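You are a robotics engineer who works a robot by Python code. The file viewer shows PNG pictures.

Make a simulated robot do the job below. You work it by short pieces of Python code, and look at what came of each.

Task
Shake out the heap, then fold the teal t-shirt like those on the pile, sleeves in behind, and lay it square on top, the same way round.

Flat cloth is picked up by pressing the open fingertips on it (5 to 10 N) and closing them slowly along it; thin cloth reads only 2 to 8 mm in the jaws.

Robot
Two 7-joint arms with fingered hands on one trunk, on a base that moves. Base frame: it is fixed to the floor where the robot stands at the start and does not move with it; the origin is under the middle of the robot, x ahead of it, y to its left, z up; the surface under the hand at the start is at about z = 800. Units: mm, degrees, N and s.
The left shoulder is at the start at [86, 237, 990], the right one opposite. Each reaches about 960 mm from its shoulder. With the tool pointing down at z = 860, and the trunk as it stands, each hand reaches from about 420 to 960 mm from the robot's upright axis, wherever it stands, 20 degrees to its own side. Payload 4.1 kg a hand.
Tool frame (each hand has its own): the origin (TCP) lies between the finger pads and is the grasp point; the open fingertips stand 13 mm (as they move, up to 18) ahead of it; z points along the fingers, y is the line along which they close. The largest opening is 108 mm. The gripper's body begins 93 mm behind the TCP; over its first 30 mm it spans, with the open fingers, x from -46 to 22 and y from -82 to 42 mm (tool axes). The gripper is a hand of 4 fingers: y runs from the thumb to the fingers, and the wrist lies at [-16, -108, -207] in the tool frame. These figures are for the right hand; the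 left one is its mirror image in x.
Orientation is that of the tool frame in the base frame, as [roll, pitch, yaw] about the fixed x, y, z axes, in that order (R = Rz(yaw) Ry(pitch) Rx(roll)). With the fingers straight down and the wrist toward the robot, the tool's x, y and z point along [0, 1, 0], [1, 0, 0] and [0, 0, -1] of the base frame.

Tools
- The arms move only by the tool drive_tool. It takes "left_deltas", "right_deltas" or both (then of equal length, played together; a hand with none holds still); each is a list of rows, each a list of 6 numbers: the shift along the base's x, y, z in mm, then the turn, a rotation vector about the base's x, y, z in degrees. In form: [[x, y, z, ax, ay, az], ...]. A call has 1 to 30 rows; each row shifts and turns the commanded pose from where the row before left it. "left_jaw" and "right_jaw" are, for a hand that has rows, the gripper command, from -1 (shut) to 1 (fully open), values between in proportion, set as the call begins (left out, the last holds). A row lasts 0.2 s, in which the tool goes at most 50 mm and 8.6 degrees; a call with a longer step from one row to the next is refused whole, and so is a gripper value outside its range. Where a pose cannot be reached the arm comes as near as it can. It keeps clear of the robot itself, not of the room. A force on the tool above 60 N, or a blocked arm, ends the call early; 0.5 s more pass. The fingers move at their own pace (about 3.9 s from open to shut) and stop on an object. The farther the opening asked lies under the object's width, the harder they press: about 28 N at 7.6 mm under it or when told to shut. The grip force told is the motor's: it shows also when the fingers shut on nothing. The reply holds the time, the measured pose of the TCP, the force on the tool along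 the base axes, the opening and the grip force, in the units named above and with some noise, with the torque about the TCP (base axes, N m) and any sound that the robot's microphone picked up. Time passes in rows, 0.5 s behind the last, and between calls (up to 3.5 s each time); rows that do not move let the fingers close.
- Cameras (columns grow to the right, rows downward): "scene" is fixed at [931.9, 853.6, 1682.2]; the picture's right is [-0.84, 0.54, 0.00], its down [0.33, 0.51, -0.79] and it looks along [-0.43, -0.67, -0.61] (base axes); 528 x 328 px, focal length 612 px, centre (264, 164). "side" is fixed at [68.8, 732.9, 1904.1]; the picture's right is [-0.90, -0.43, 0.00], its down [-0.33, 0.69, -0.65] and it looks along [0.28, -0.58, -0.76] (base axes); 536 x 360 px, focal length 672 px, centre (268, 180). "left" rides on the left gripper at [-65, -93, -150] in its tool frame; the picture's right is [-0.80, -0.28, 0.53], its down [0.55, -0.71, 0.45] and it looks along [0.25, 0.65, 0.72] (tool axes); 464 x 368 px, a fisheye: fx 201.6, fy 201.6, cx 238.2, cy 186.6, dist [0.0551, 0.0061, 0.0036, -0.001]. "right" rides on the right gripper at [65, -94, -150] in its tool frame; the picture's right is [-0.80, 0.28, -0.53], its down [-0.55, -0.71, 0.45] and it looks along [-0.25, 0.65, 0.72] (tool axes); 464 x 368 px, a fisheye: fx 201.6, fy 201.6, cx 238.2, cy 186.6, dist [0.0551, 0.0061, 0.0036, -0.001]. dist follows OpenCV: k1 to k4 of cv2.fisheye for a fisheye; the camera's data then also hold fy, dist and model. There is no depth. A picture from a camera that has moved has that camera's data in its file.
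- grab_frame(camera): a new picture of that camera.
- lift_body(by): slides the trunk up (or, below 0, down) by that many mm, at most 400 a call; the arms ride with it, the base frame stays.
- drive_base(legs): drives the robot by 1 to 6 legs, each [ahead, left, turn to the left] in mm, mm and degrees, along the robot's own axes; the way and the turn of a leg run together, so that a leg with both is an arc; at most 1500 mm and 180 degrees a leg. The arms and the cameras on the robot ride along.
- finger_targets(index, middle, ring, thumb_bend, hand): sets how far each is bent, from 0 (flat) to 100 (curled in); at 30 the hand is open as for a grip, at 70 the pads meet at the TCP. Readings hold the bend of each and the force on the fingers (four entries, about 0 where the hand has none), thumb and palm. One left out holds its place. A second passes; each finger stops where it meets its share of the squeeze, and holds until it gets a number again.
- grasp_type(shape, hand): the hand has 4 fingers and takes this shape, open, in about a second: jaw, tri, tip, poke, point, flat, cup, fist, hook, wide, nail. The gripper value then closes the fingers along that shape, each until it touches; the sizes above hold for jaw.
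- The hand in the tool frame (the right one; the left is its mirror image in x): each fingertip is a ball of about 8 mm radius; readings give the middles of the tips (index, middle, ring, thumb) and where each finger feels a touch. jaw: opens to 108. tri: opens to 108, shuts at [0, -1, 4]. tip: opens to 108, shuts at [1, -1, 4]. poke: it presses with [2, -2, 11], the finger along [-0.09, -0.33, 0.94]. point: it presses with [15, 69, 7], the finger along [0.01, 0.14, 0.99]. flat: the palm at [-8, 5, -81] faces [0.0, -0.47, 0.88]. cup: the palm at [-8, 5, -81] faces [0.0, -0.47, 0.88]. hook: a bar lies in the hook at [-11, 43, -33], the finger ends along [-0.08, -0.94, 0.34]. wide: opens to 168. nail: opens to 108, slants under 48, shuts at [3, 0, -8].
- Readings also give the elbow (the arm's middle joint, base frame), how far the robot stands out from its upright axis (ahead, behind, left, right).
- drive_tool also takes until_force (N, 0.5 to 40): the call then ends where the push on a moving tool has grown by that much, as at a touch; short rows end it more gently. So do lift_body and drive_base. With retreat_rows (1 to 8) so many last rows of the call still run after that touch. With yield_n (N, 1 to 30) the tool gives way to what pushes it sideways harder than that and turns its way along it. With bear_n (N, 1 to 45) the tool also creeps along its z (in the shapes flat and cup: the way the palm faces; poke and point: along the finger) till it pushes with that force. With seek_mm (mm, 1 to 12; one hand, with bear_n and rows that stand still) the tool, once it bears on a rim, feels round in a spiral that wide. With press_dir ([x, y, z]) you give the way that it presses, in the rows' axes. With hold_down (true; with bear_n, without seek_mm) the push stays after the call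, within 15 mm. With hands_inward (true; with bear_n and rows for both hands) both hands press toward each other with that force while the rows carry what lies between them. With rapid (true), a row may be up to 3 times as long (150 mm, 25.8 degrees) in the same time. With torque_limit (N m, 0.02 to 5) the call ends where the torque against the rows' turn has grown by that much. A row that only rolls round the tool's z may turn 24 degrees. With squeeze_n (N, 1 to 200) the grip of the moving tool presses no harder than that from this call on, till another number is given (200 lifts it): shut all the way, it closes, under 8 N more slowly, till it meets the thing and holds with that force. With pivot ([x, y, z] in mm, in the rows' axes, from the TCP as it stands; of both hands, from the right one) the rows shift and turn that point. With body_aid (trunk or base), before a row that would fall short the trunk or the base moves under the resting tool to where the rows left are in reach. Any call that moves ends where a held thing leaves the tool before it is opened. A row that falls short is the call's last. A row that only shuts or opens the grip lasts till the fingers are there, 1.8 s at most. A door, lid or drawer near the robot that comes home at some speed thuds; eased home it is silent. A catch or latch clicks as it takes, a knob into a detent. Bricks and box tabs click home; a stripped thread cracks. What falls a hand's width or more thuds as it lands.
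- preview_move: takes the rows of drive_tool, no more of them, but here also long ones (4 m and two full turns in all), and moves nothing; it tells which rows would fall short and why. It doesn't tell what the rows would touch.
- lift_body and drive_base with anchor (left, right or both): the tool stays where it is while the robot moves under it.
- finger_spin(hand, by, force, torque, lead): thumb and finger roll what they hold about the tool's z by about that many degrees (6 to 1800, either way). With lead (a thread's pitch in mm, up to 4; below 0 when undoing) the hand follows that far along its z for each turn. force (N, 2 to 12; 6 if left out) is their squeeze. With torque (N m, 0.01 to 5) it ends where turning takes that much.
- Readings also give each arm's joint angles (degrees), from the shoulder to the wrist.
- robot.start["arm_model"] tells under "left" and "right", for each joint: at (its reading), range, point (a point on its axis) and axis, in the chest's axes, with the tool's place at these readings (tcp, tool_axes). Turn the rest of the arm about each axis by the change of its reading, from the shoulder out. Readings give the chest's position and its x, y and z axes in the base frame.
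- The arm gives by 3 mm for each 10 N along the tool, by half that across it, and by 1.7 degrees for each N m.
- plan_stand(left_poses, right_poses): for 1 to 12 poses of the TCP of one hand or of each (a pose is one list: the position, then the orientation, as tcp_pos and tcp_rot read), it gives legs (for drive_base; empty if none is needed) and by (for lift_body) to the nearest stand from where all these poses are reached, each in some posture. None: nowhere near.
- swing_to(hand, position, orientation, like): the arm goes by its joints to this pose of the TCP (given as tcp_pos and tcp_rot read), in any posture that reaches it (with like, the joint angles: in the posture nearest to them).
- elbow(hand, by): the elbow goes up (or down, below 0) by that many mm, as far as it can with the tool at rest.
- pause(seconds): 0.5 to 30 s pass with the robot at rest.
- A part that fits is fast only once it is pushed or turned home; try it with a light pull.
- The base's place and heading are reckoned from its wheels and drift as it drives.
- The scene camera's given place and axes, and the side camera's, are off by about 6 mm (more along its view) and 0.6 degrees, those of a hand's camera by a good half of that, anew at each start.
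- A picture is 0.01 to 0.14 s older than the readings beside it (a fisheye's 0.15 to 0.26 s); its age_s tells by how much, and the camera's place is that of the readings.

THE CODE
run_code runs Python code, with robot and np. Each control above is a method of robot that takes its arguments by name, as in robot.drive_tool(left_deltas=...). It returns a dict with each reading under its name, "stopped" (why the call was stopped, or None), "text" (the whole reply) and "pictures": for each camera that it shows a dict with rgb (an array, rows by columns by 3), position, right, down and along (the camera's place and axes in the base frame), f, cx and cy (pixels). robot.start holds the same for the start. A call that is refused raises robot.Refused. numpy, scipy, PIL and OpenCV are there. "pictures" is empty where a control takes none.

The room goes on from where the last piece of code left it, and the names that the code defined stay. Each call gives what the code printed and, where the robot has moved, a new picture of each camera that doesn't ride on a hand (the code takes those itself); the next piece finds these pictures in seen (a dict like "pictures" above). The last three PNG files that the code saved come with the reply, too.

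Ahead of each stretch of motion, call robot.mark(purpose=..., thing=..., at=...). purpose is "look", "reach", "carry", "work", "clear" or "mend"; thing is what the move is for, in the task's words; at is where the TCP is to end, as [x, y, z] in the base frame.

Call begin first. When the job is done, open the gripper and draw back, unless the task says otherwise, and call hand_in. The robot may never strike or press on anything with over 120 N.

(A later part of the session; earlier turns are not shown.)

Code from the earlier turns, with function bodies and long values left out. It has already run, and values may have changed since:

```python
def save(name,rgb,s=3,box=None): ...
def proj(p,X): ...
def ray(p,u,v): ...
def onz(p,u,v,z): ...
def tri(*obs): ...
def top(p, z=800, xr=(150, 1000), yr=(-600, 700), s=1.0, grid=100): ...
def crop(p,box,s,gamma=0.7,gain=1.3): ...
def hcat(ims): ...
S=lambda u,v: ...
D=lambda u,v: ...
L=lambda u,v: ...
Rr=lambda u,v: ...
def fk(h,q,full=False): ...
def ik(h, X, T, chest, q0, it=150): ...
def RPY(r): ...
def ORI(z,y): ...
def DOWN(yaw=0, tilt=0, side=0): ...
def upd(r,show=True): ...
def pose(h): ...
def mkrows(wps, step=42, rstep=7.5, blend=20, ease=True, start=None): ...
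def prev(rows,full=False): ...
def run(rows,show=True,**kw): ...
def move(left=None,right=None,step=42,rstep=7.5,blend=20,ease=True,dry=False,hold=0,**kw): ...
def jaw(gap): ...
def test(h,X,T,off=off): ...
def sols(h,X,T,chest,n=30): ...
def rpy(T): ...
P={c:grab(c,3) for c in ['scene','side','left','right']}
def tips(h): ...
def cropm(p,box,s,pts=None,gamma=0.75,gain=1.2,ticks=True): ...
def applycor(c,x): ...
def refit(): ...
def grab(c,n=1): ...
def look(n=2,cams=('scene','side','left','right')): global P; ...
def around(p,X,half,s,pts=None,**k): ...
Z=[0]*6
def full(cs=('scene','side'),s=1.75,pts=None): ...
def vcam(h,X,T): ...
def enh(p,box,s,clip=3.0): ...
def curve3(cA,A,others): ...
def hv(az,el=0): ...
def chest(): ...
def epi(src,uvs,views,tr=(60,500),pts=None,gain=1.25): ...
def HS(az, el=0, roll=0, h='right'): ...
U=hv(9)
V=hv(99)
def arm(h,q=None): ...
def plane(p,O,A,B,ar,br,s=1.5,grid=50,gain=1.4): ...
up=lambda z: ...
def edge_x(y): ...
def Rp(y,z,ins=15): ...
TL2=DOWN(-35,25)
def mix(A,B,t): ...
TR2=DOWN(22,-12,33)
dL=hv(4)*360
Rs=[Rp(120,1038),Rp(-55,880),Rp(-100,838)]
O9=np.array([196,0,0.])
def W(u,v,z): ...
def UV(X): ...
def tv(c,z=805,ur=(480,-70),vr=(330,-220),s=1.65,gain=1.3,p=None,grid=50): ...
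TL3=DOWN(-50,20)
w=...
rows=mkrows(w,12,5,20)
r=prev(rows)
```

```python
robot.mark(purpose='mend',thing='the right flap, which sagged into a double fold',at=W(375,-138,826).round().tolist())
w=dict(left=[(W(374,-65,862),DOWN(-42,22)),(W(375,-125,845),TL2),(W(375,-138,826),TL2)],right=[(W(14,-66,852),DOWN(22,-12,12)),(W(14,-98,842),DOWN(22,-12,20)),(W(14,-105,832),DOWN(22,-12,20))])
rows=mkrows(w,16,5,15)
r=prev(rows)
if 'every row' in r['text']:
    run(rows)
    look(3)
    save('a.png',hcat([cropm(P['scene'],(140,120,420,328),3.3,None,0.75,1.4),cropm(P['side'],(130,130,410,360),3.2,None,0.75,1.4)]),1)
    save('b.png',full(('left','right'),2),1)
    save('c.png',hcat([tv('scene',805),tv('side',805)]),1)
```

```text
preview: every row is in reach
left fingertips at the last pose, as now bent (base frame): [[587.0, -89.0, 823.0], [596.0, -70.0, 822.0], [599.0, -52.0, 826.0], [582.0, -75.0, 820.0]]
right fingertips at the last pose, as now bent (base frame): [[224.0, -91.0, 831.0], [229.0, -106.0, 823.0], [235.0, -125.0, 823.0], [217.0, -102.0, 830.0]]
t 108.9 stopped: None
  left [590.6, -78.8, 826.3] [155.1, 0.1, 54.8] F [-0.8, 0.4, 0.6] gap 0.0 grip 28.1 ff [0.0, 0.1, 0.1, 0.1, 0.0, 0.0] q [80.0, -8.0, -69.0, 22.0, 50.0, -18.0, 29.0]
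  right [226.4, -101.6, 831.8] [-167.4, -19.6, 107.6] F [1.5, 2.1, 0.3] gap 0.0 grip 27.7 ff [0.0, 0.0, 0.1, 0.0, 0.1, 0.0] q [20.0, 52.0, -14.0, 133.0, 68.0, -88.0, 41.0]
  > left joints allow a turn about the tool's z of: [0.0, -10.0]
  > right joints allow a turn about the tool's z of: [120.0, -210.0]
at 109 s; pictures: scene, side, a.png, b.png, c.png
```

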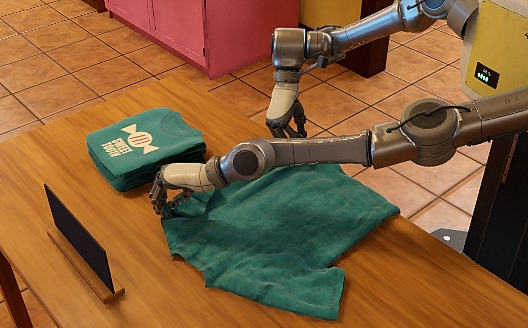

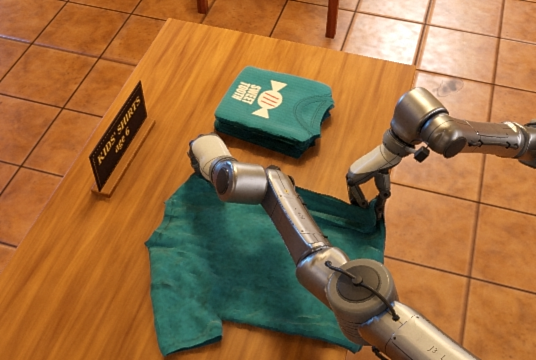

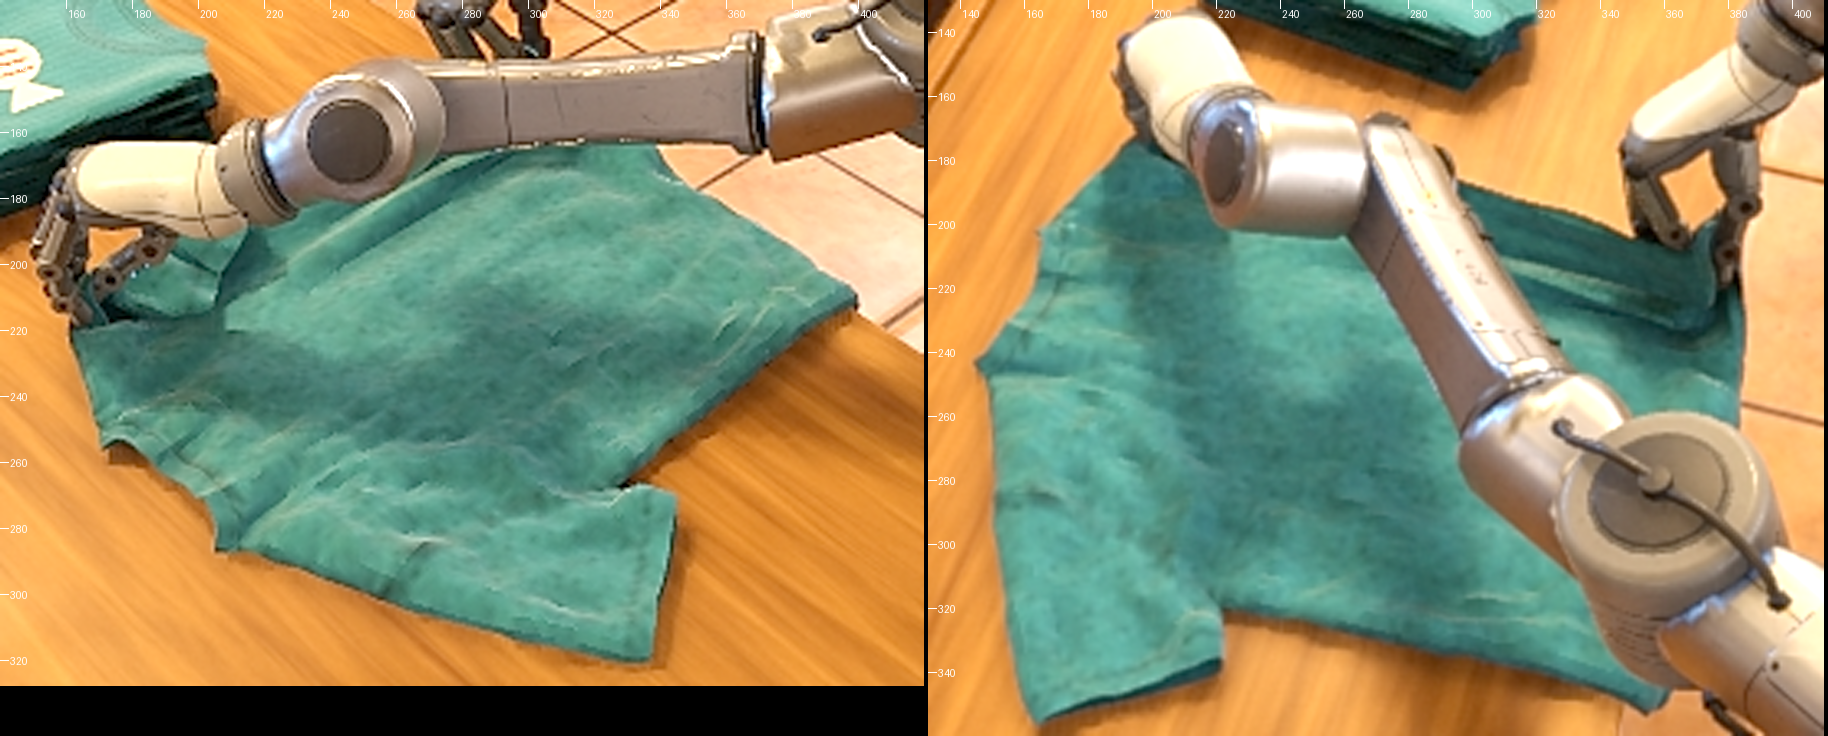

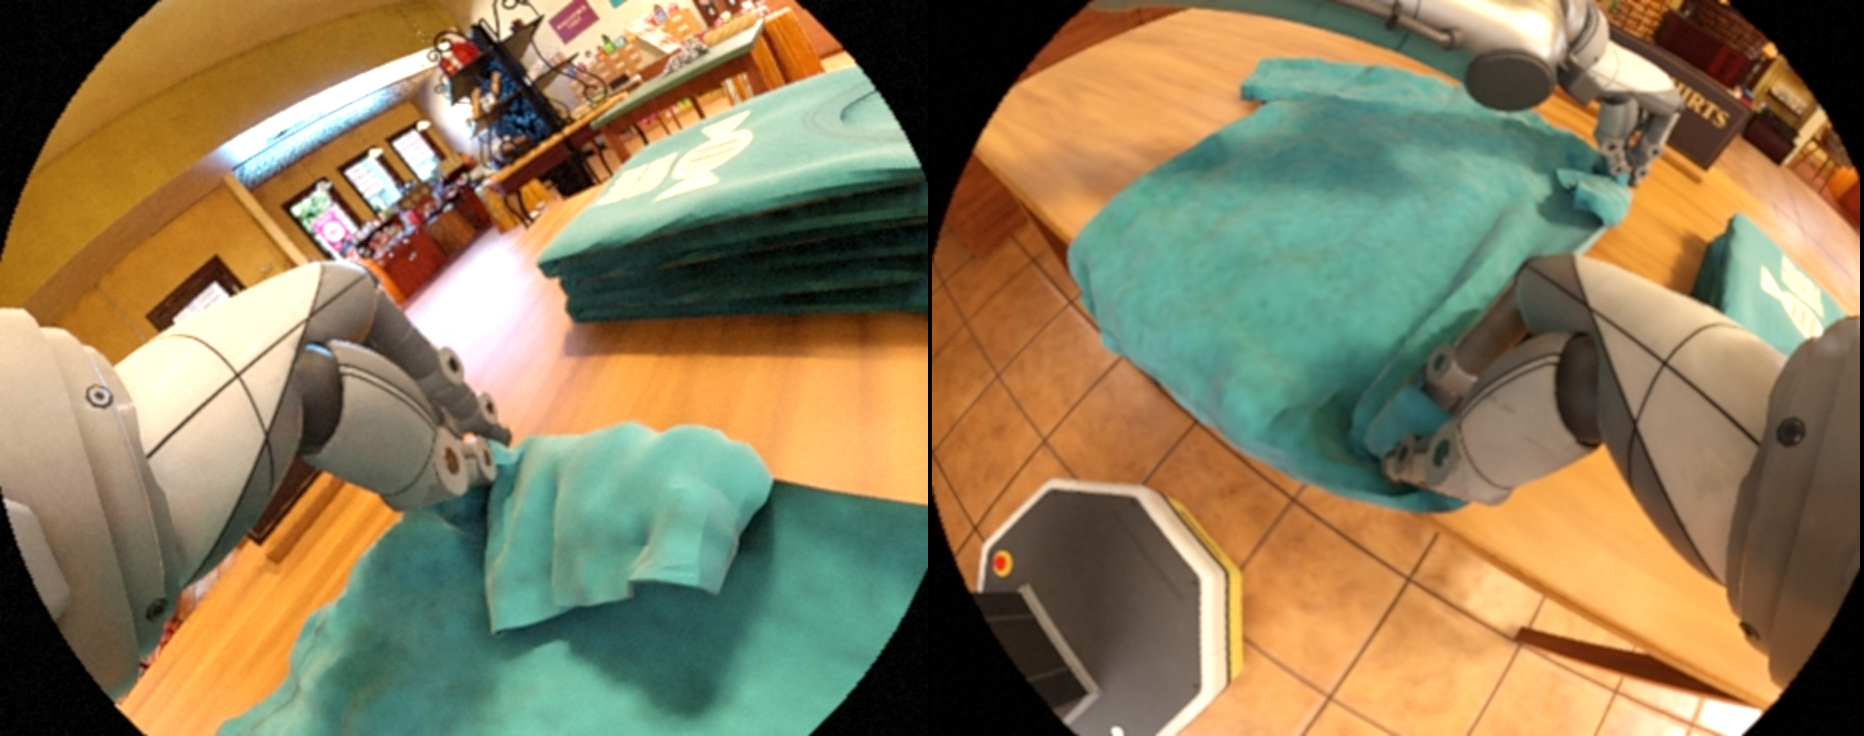

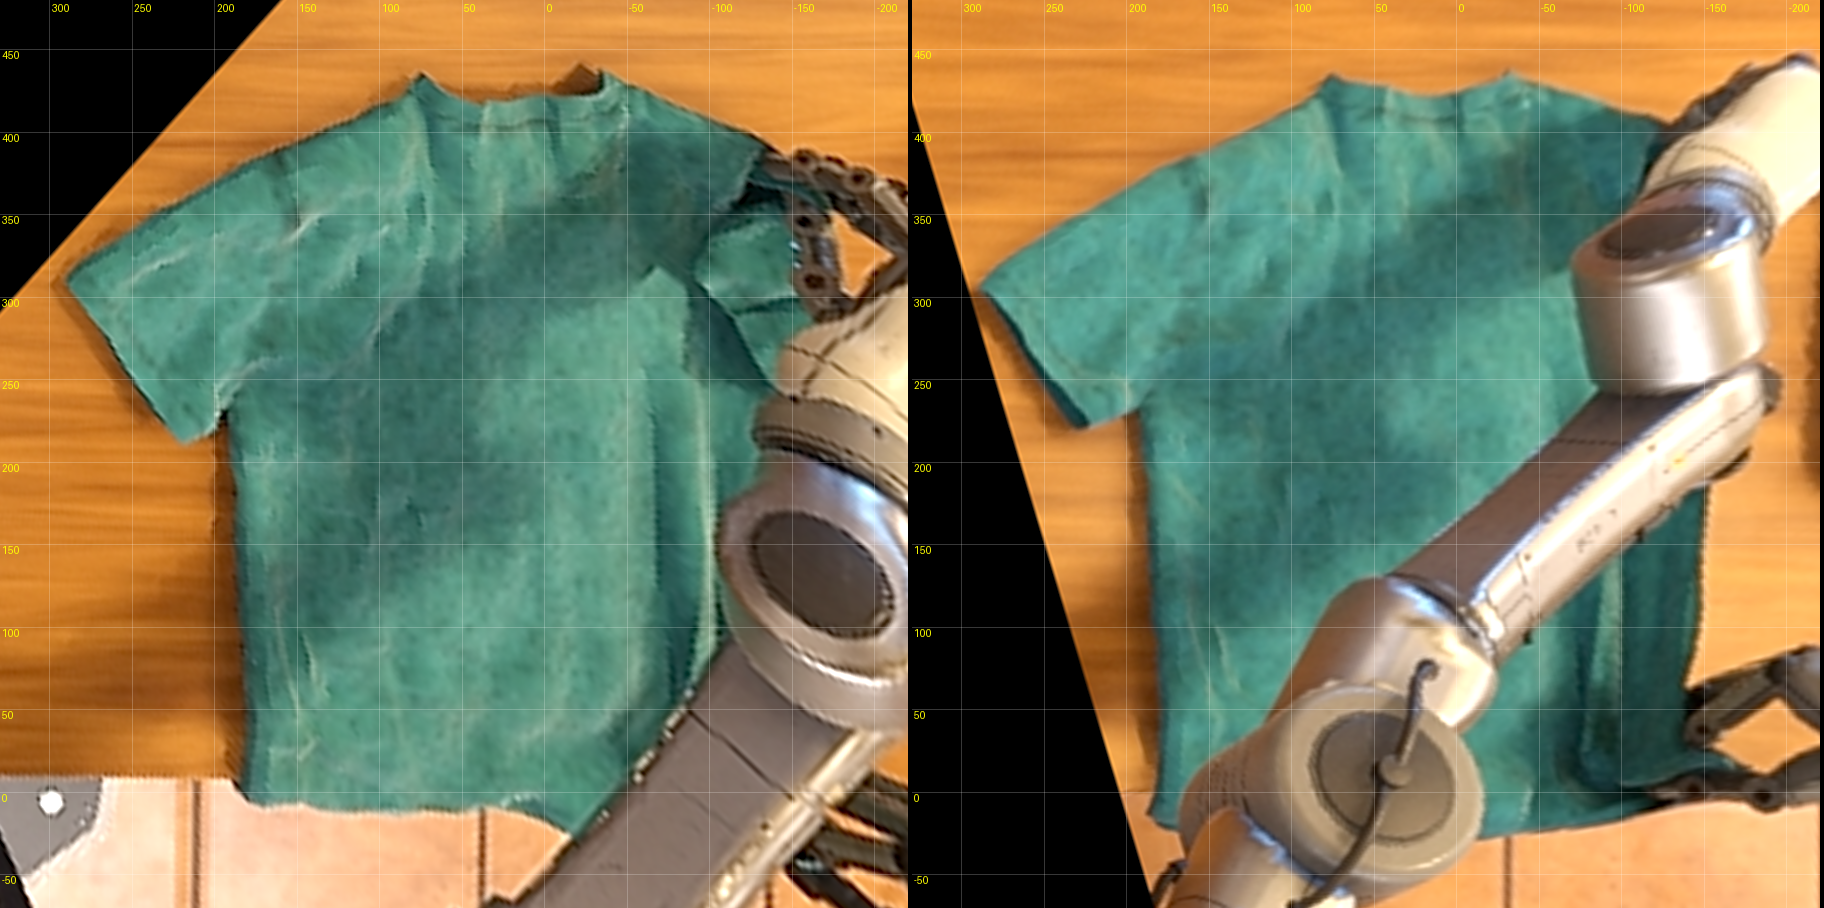

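```python
robot.mark(purpose='mend',thing='the right flap: let go and take it anew at cuff and hem corner',at=W(330,-90,900).round().tolist())
w=dict(left=[(W(378,-138,850),None),(W(335,-85,915),DOWN(-50,12))],right=[(W(12,-125,850),None),(W(30,-150,900),DOWN(80,0))])
rows=mkrows(w,25,7.5,15); rows={h:[Z]*5+v for h,v in rows.items()}
r=prev(rows)
if 'every row' in r['text']:
    run(rows,left_jaw=jaw(45),right_jaw=jaw(50))
    look(3)
    save('a.png',hcat([cropm(P['scene'],(140,120,420,328),3.3,None,0.75,1.4),cropm(P['side'],(130,130,410,360),3.2,None,0.75,1.4)]),1)
    save('b.png',full(('left','right'),2),1)
    save('c.png',hcat([tv('scene',805),tv('side',805)]),1)
```

```text
preview: every row is in reach
left fingertips at the last pose, as now bent (base frame): [[533.0, -41.0, 911.0], [547.0, -24.0, 910.0], [555.0, -9.0, 916.0], [532.0, -26.0, 910.0]]
right fingertips at the last pose, as now bent (base frame): [[241.0, -140.0, 896.0], [258.0, -142.0, 894.0], [276.0, -146.0, 900.0], [247.0, -151.0, 896.0]]
t 114.3 stopped: None
  left [537.5, -30.3, 914.8] [168.0, -0.1, 40.0] F [1.7, 0.3, -1.1] gap 45.6 grip 0.0 ff [0.1, 0.0, 0.0, 0.0, 0.0, 0.0] q [86.0, 14.0, -70.0, 58.0, 73.0, -42.0, 14.0]
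  right [249.6, -142.6, 899.7] [-180.0, 0.0, 170.0] F [-1.1, 0.0, 0.4] gap 50.4 grip 0.1 ff [0.1, 0.0, 0.0, 0.1, 0.0, 0.0] q [29.0, 58.0, -6.0, 123.0, 96.0, -91.0, -26.0]
  > left joints allow a turn about the tool's z of: [10.0, -80.0]
  > right joints allow a turn about the tool's z of: [160.0, -170.0]
at 114 s; pictures: scene, side, a.png, b.png, c.png
```

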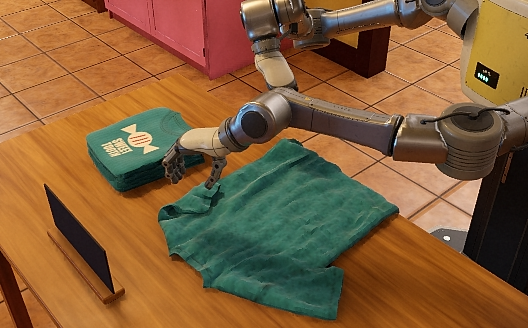

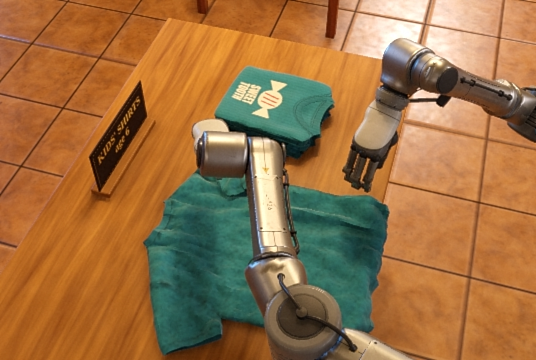

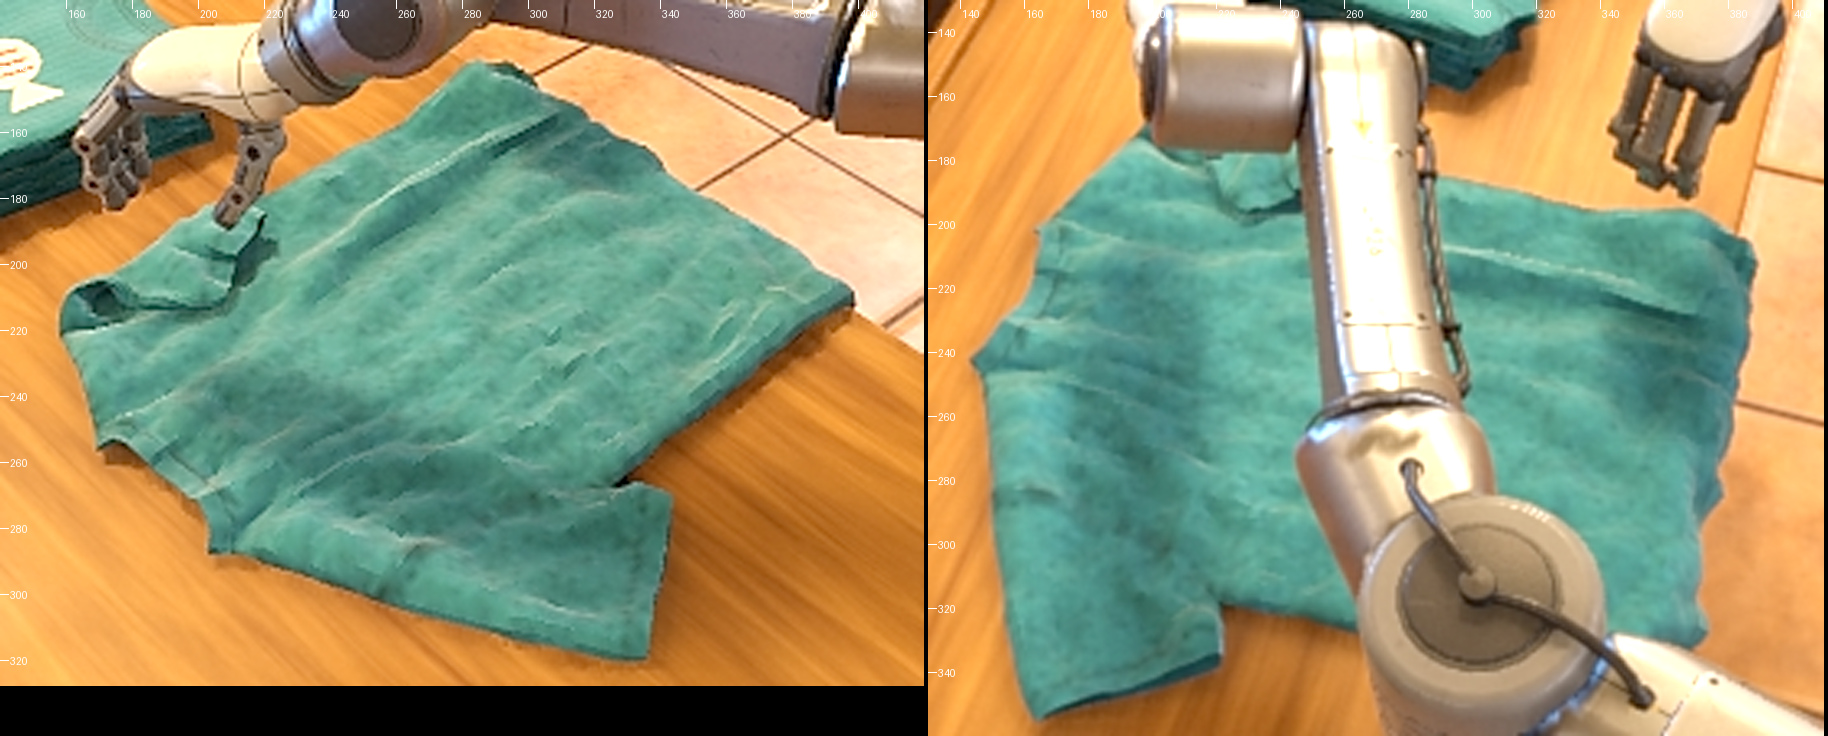

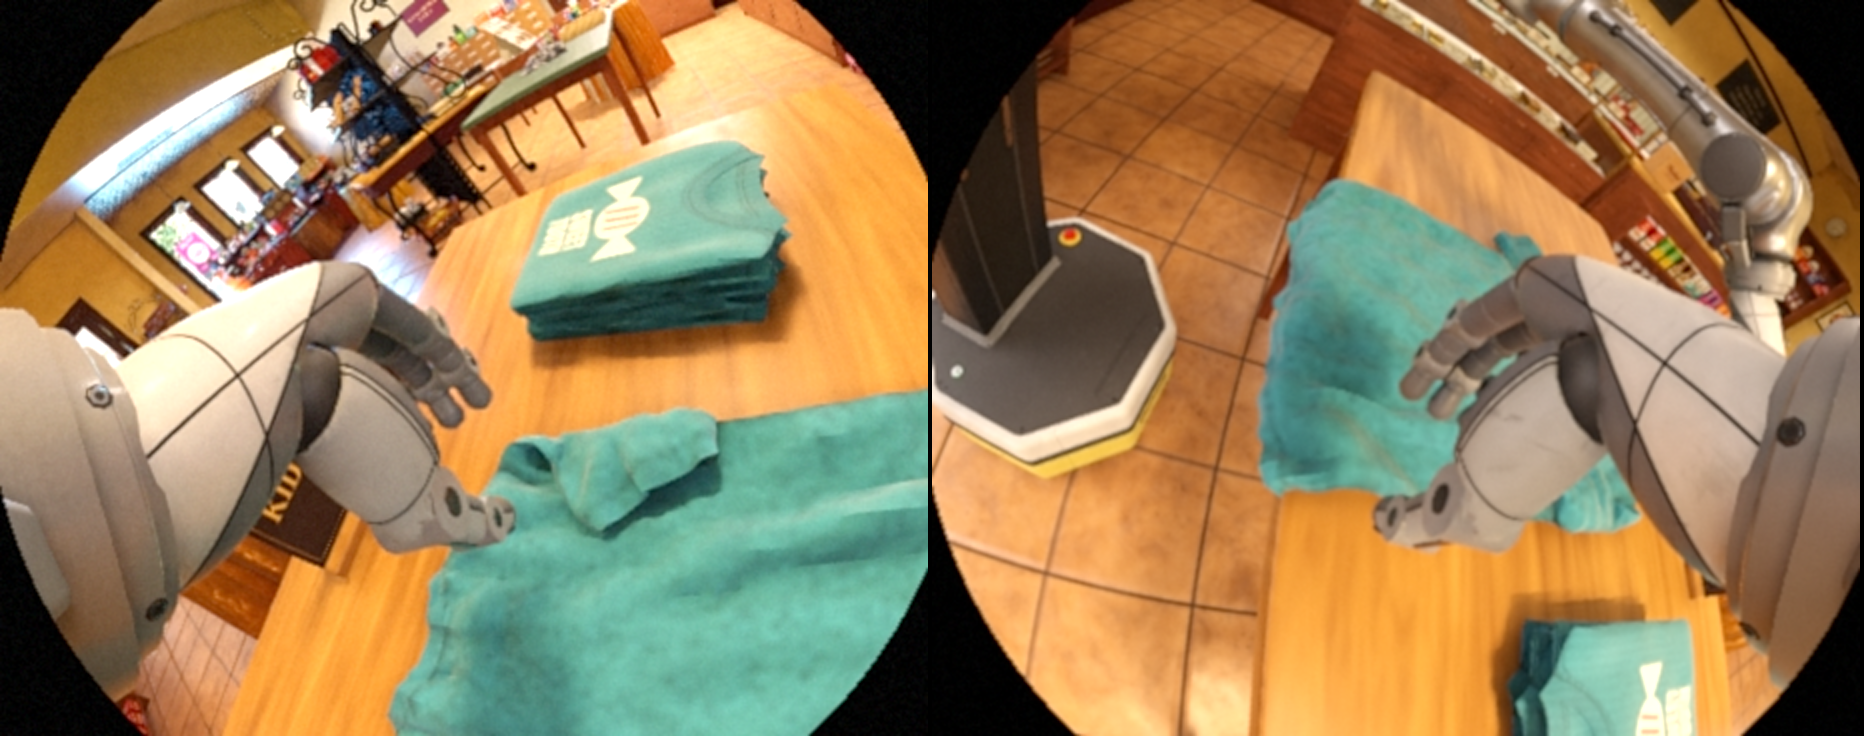

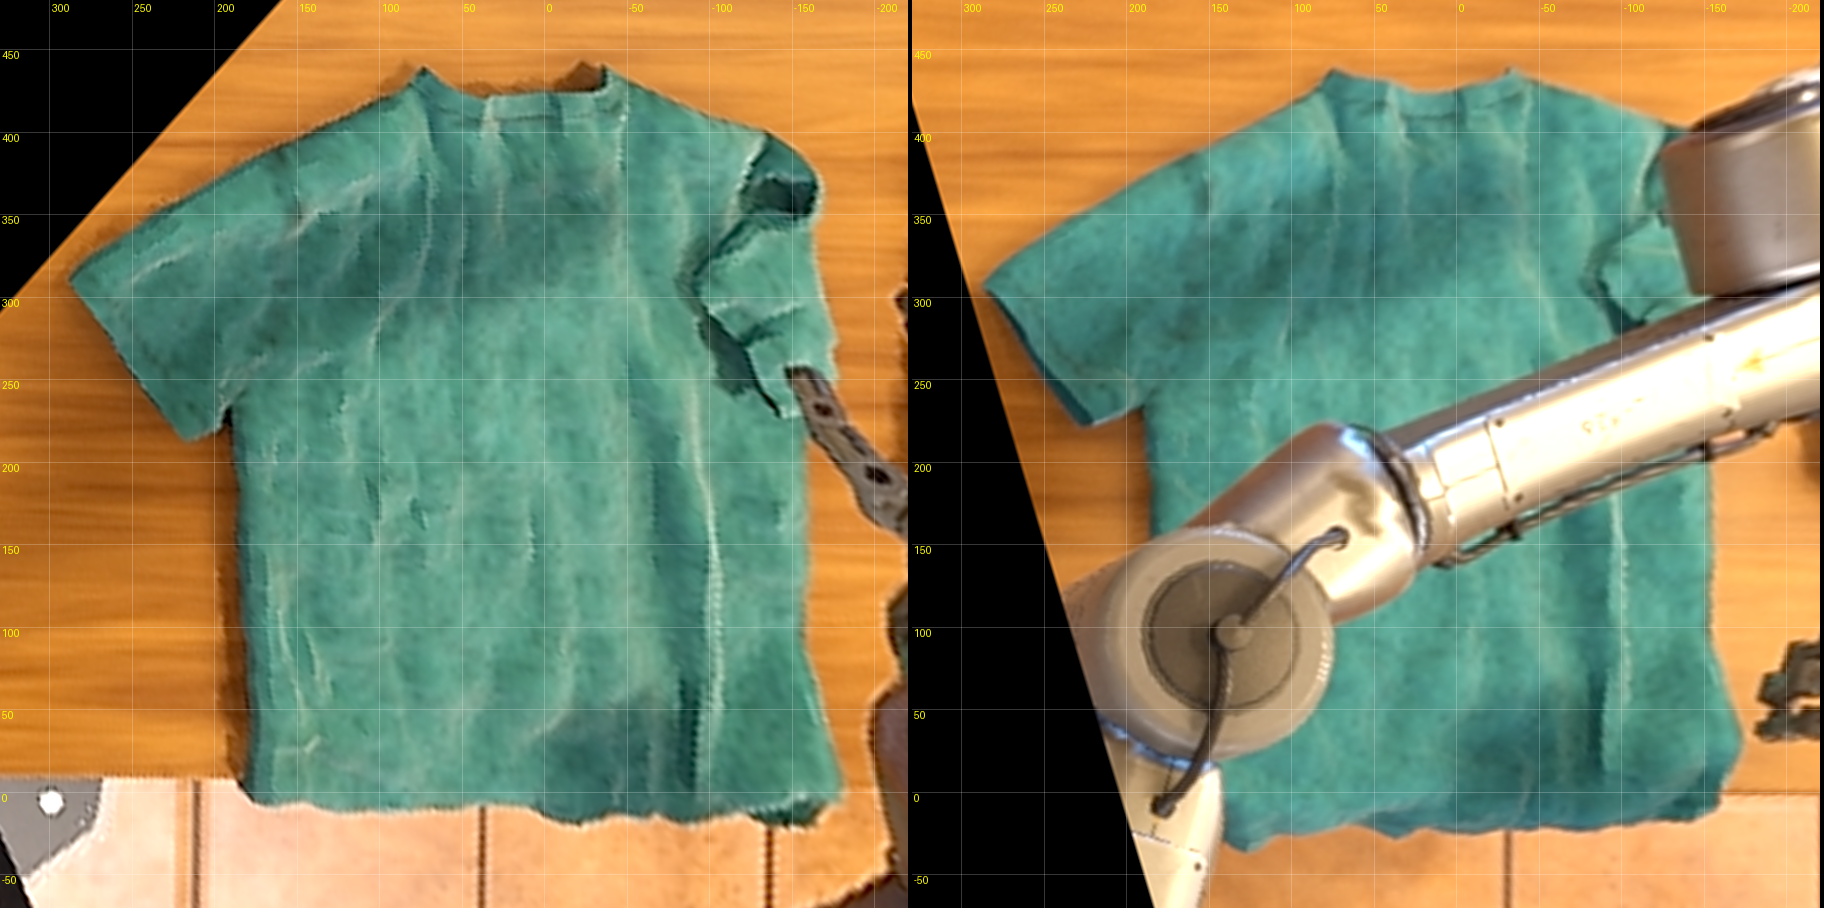

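```python
look(6)
def T3(*o):
    X,e=tri(*[(P[c],u,v) for c,u,v in o]); print(UV(X),X,[x.tolist() for x in e]); return X
T3(('left',300.5,266),('scene',208.5,211.5),('side',232,196))
T3(('left',324,246),('scene',211,198))
T3(('left',358,226),('scene',220,185))
T3(('left',279,238),('scene',180,212))
print('neck');T3(('left',195,350),('scene',203.5,286.5),('side',143.5,241.5));T3(('left',216,292),('scene',169.5,253),('side',163.5,201.5))
save('a.png',hcat([cropm(P['left'],(230,185,380,290),6,None,0.9,1.2),cropm(P['scene'],(150,165,240,235),9,None,0.8,1.4)]),1)
save('b.png',hcat([cropm(P['right'],(150,170,290,270),6,None,0.9,1.2),cropm(P['side'],(320,170,400,240),8,None,0.8,1.4),cropm(P['scene'],(250,125,330,175),6,None,0.8,1.4)]),1)
```

```text
[307.7 -79.6 815.2] [512.4 -30.5 815.2] [[2.2, -0.9], [0.5, -0.3], [-1.8, -0.1]]
[ 282.4 -102.6  821.6] [491.  -57.2 821.6] [[-0.6, -1.2], [0.6, 0.4]]
[ 242.1 -123.3  823.4] [454.4 -83.9 823.4] [[-0.4, -0.7], [0.3, 0.2]]
[ 352.  -120.9  810.6] [562.6 -64.3 810.6] [[-0.5, -1.1], [0.6, 0.6]]
neck
[440.3  70.1 806.1] [619.9 138.1 806.1] [[1.8, 3.7], [-1.7, 0.1], [-0.2, -1.7]]
[437.9 -30.5 812.2] [633.3  38.4 812.2] [[-0.5, -1.7], [2.1, 1.6], [-0.2, -1.2]]
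at 114 s; pictures: a.png, b.png
```

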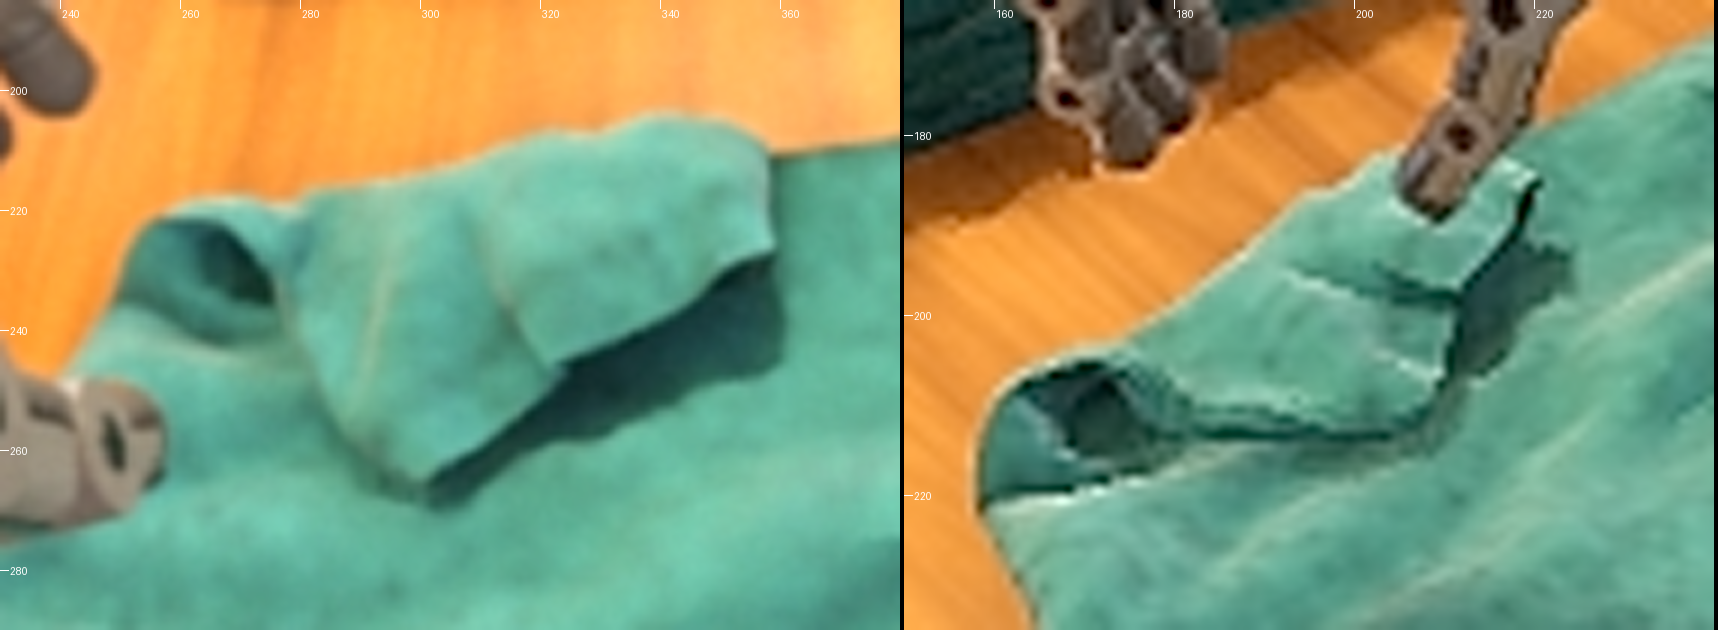

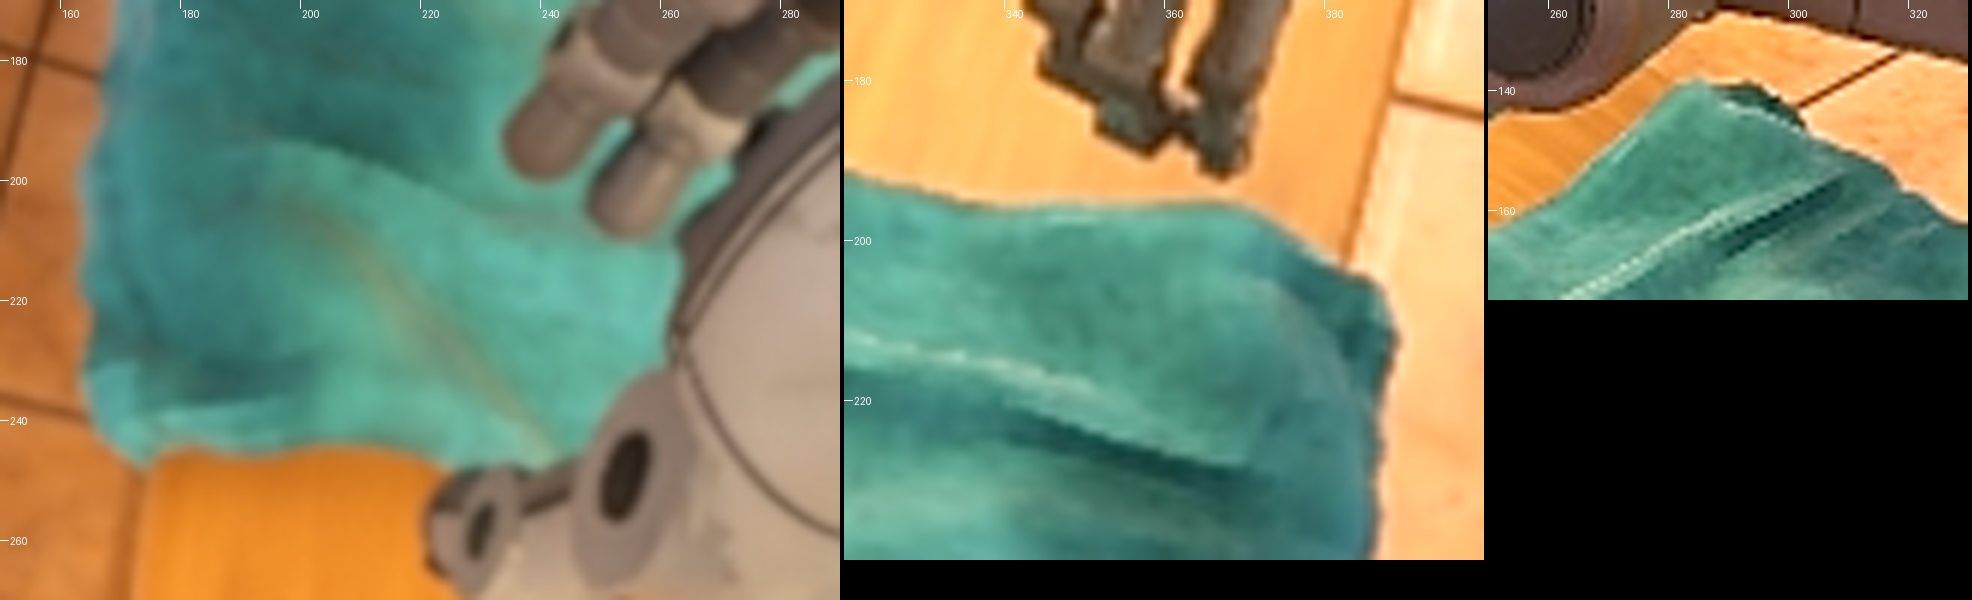

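```python
T3(('side',369,195),('scene',284,138),('right',196,245))
T3(('side',340,196),('scene',263,157),('right',245,249))
TLc=DOWN(-40,40); TRc=DOWN(92,38)
GL=W(307,-113,835); GR=W(22,-131,832)
PL_=GL-hv(-40)*32; PR_=GR-hv(92)*28
robot.mark(purpose='reach',thing='right cuff and right hem corner',at=GL.round().tolist())
w=dict(left=[(PL_+[0,0,35],TLc),(PL_,TLc)],right=[(PR_+[0,0,35],TRc),(PR_,TRc)])
rows=mkrows(w,22,7,15)
r=prev(rows)
# later poses
TRe=DOWN(92,-35)
prev(mkrows(dict(left=w['left']+[(GL,TLc),(W(307,0,840),TLc),(W(307,55,834),TLc)],right=w['right']+[(GR,TRc),(W(22,-88,848),DOWN(92,0)),(W(22,-35,834),TRe)]),30,8,0,False))
```

```text
[  23.6 -152.9  830.4] [ 243.2 -147.3  830.4] [[3.2, 1.0], [-0.4, 0.7], [4.8, 0.8]]
[  93.  -144.7  816.7] [ 310.5 -128.4  816.7] [[-2.2, -0.5], [1.4, -0.7], [-1.5, 1.3]]
preview: every row is in reach
left fingertips at the last pose, as now bent (base frame): [[506.0, -66.0, 851.0], [518.0, -52.0, 851.0], [529.0, -37.0, 854.0], [478.0, -27.0, 813.0]]
right fingertips at the last pose, as now bent (base frame): [[229.0, -126.0, 850.0], [248.0, -125.0, 850.0], [266.0, -126.0, 852.0], [243.0, -178.0, 810.0]]
preview: every row is in reach
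left fingertips at the last pose, as now bent (base frame): [[504.0, 79.0, 850.0], [517.0, 93.0, 850.0], [527.0, 108.0, 853.0], [476.0, 118.0, 811.0]]
right fingertips at the last pose, as now bent (base frame): [[213.0, -7.0, 812.0], [232.0, -6.0, 812.0], [250.0, -4.0, 815.0], [227.0, -60.0, 851.0]]
at 114 s; pictures: scene, side
```

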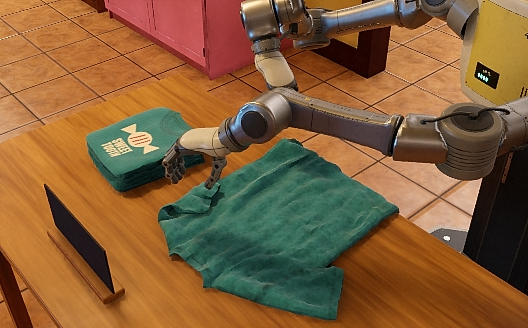

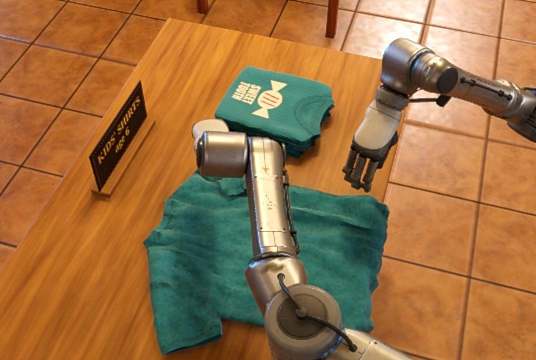

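```python
GL=W(307,-113,837); PL_=GL-hv(-40)*32
w=dict(left=[(PL_+[0,0,30],TLc),(PL_,TLc)],right=[(PR_+[0,0,30],TRc),(PR_,TRc)])
run(mkrows(w,22,7,12))
move(left=[(GL,None)],right=[(GR,None)],step=9)
look(3)
def close_views(names=('left','right')):
    save('a.png',hcat([cropm(P[h],(160,140,350,310) if h=='left' else (140,140,330,310),4.7,None,0.9,1.2) for h in names]),1)
    save('b.png',hcat([cropm(P['scene'],(130,110,420,328),3.2,None,0.75,1.4),cropm(P['side'],(130,130,410,360),3.2,None,0.75,1.4)]),1)
close_views()
```

```text
t 117.3 stopped: None
  left [492.2, -42.7, 836.8] [140.0, -0.2, 49.8] F [1.2, -1.4, 0.9] gap 45.6 grip 0.1 ff [0.0, 0.1, 0.0, 0.0, 0.0, 0.0] q [52.0, 9.0, -55.0, 73.0, -4.0, -26.0, 52.0]
  right [239.4, -153.8, 832.6] [142.1, -0.1, -177.9] F [0.5, 1.6, 1.3] gap 50.4 grip 0.1 ff [0.0, 0.0, 0.0, 0.1, 0.3, 0.0] q [16.0, 44.0, 8.0, 100.0, 121.0, -93.0, -62.0]
  > left joints allow a turn about the tool's z of: [100.0, -40.0]
  > right joints allow a turn about the tool's z of: [210.0, -130.0]
t 118.7 stopped: None
  left [516.7, -64.3, 837.5] [140.1, -0.2, 49.8] F [1.3, 1.7, 2.0] gap 45.4 grip 0.0 ff [0.0, 0.1, 0.0, 0.0, 0.1, 0.1] q [55.0, 4.0, -54.0, 63.0, -3.0, -22.0, 51.0]
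  right [237.8, -126.8, 832.1] [142.2, -0.1, -177.8] F [0.4, -1.5, 2.2] gap 50.2 grip 0.0 ff [0.0, 0.0, 0.1, 0.0, 1.9, 0.1] q [16.0, 43.0, 6.0, 104.0, 119.0, -90.0, -60.0]
  > left joints allow a turn about the tool's z of: [70.0, -30.0]
  > right joints allow a turn about the tool's z of: [200.0, -130.0]
at 119 s; pictures: scene, side, a.png, b.png
```

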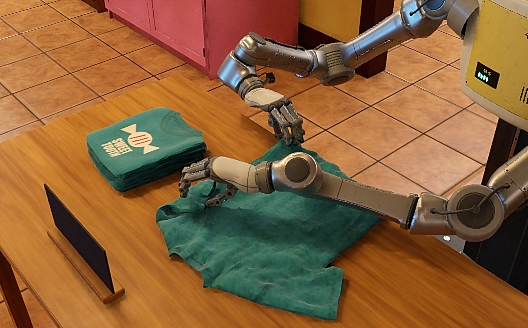

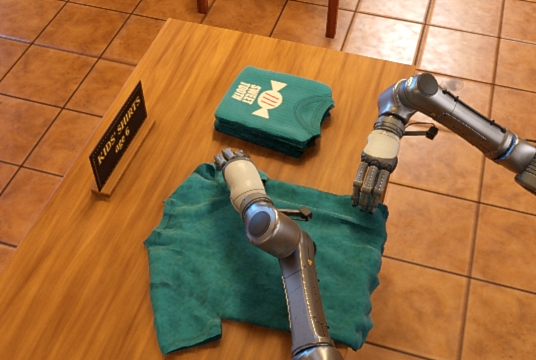

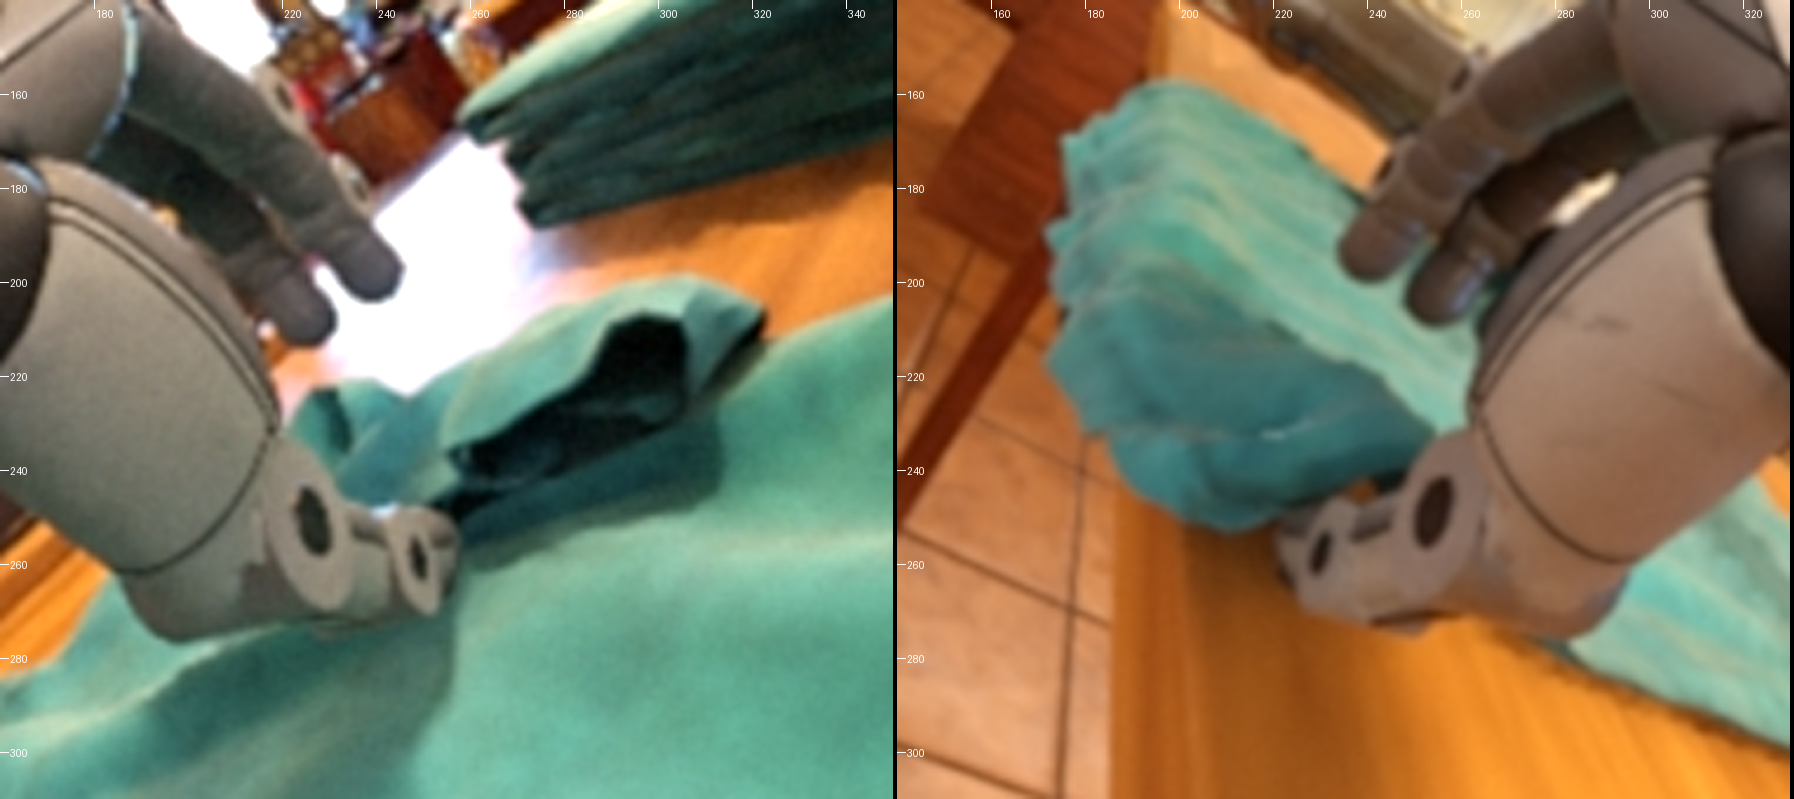

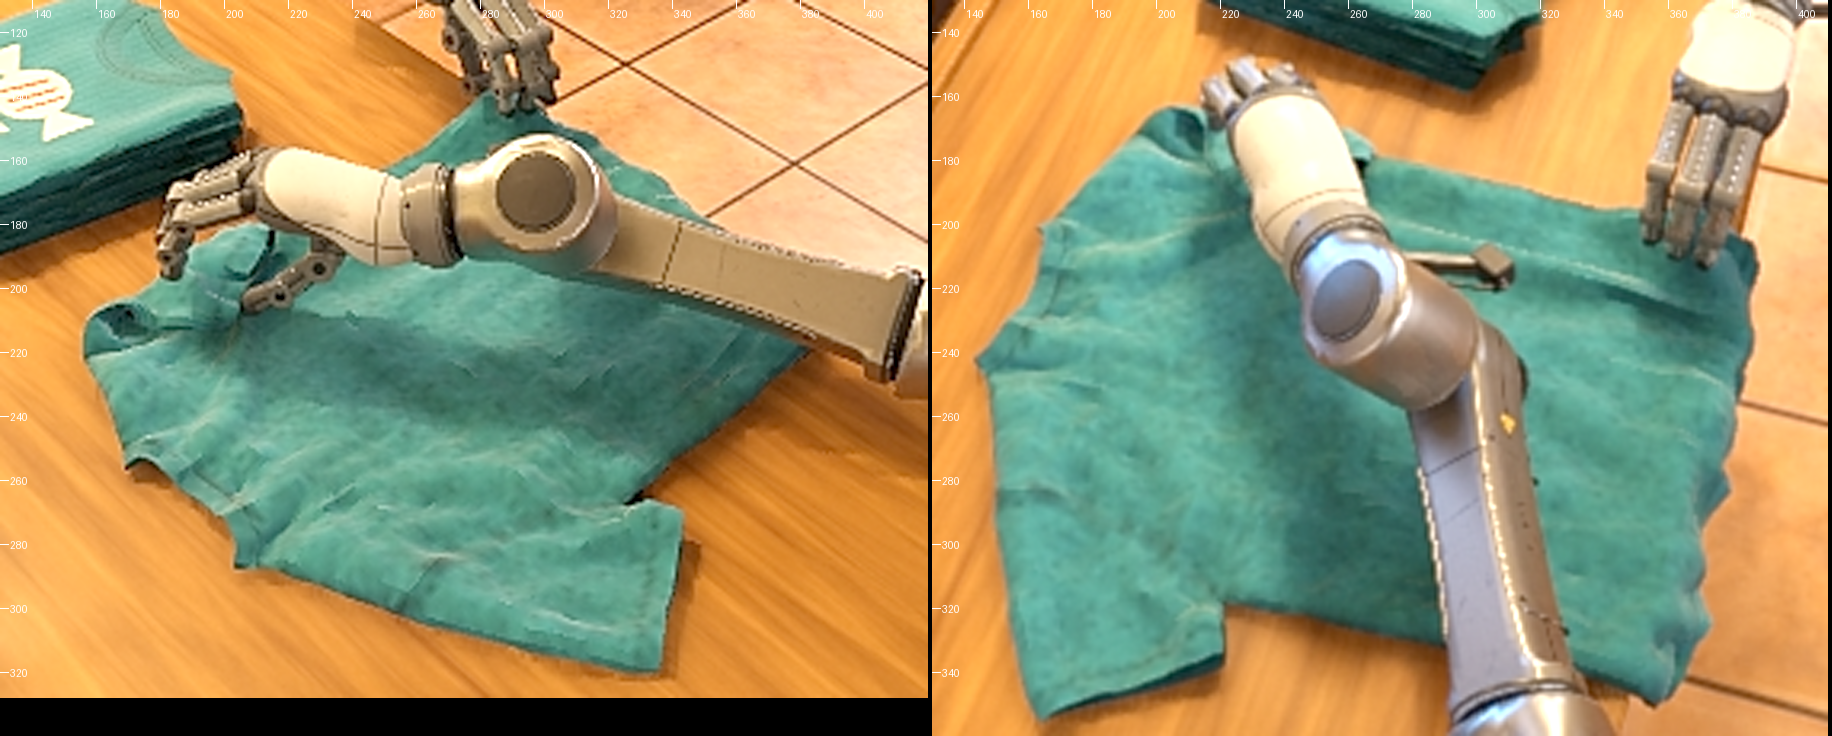

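```python
thL=tips('left')[3]; thR=tips('right')[3]; print(UV(thL),UV(thR))
TLd=DOWN(-40,6); TRd=DOWN(92,7)
def from_thumb(th,T,gap): return th+T[:,1]*(gap/2+8)-T[:,2]*3.5
GL=from_thumb(np.r_[thL[:2],816],TLd,36); GR=from_thumb(np.r_[thR[:2],809.5],TRd,32); print(UV(GL),UV(GR))
move(left=[(GL,TLd)],right=[(GR,TRd)],step=8,rstep=6,left_jaw=jaw(36),right_jaw=jaw(32))
look(3); close_views()
```

```text
[294.9 -94.8 814.7] [  21.1 -155.3  810.2]
[ 311.6 -114.1  822.2] [  24.  -132.1  815.9]
t 121.5 stopped: None
  left [521.7, -63.8, 822.2] [173.7, 0.0, 50.2] F [1.8, 0.5, 0.8] gap 33.8 grip 0.0 ff [0.1, 0.1, 0.1, 0.0, 0.1, 0.0] q [81.0, 2.0, -72.0, 47.0, 60.0, -43.0, 28.0]
  right [240.7, -126.2, 816.3] [172.8, 0.1, -178.2] F [-0.2, 0.2, 0.6] gap 32.8 grip 0.0 ff [0.1, 0.0, 0.0, 0.0, 1.1, 0.0] q [22.0, 50.0, -8.0, 117.0, 97.0, -90.0, -45.0]
  > left joints allow a turn about the tool's z of: [10.0, -40.0]
  > right joints allow a turn about the tool's z of: [120.0, -160.0]
at 122 s; pictures: scene, side, a.png, b.png
```

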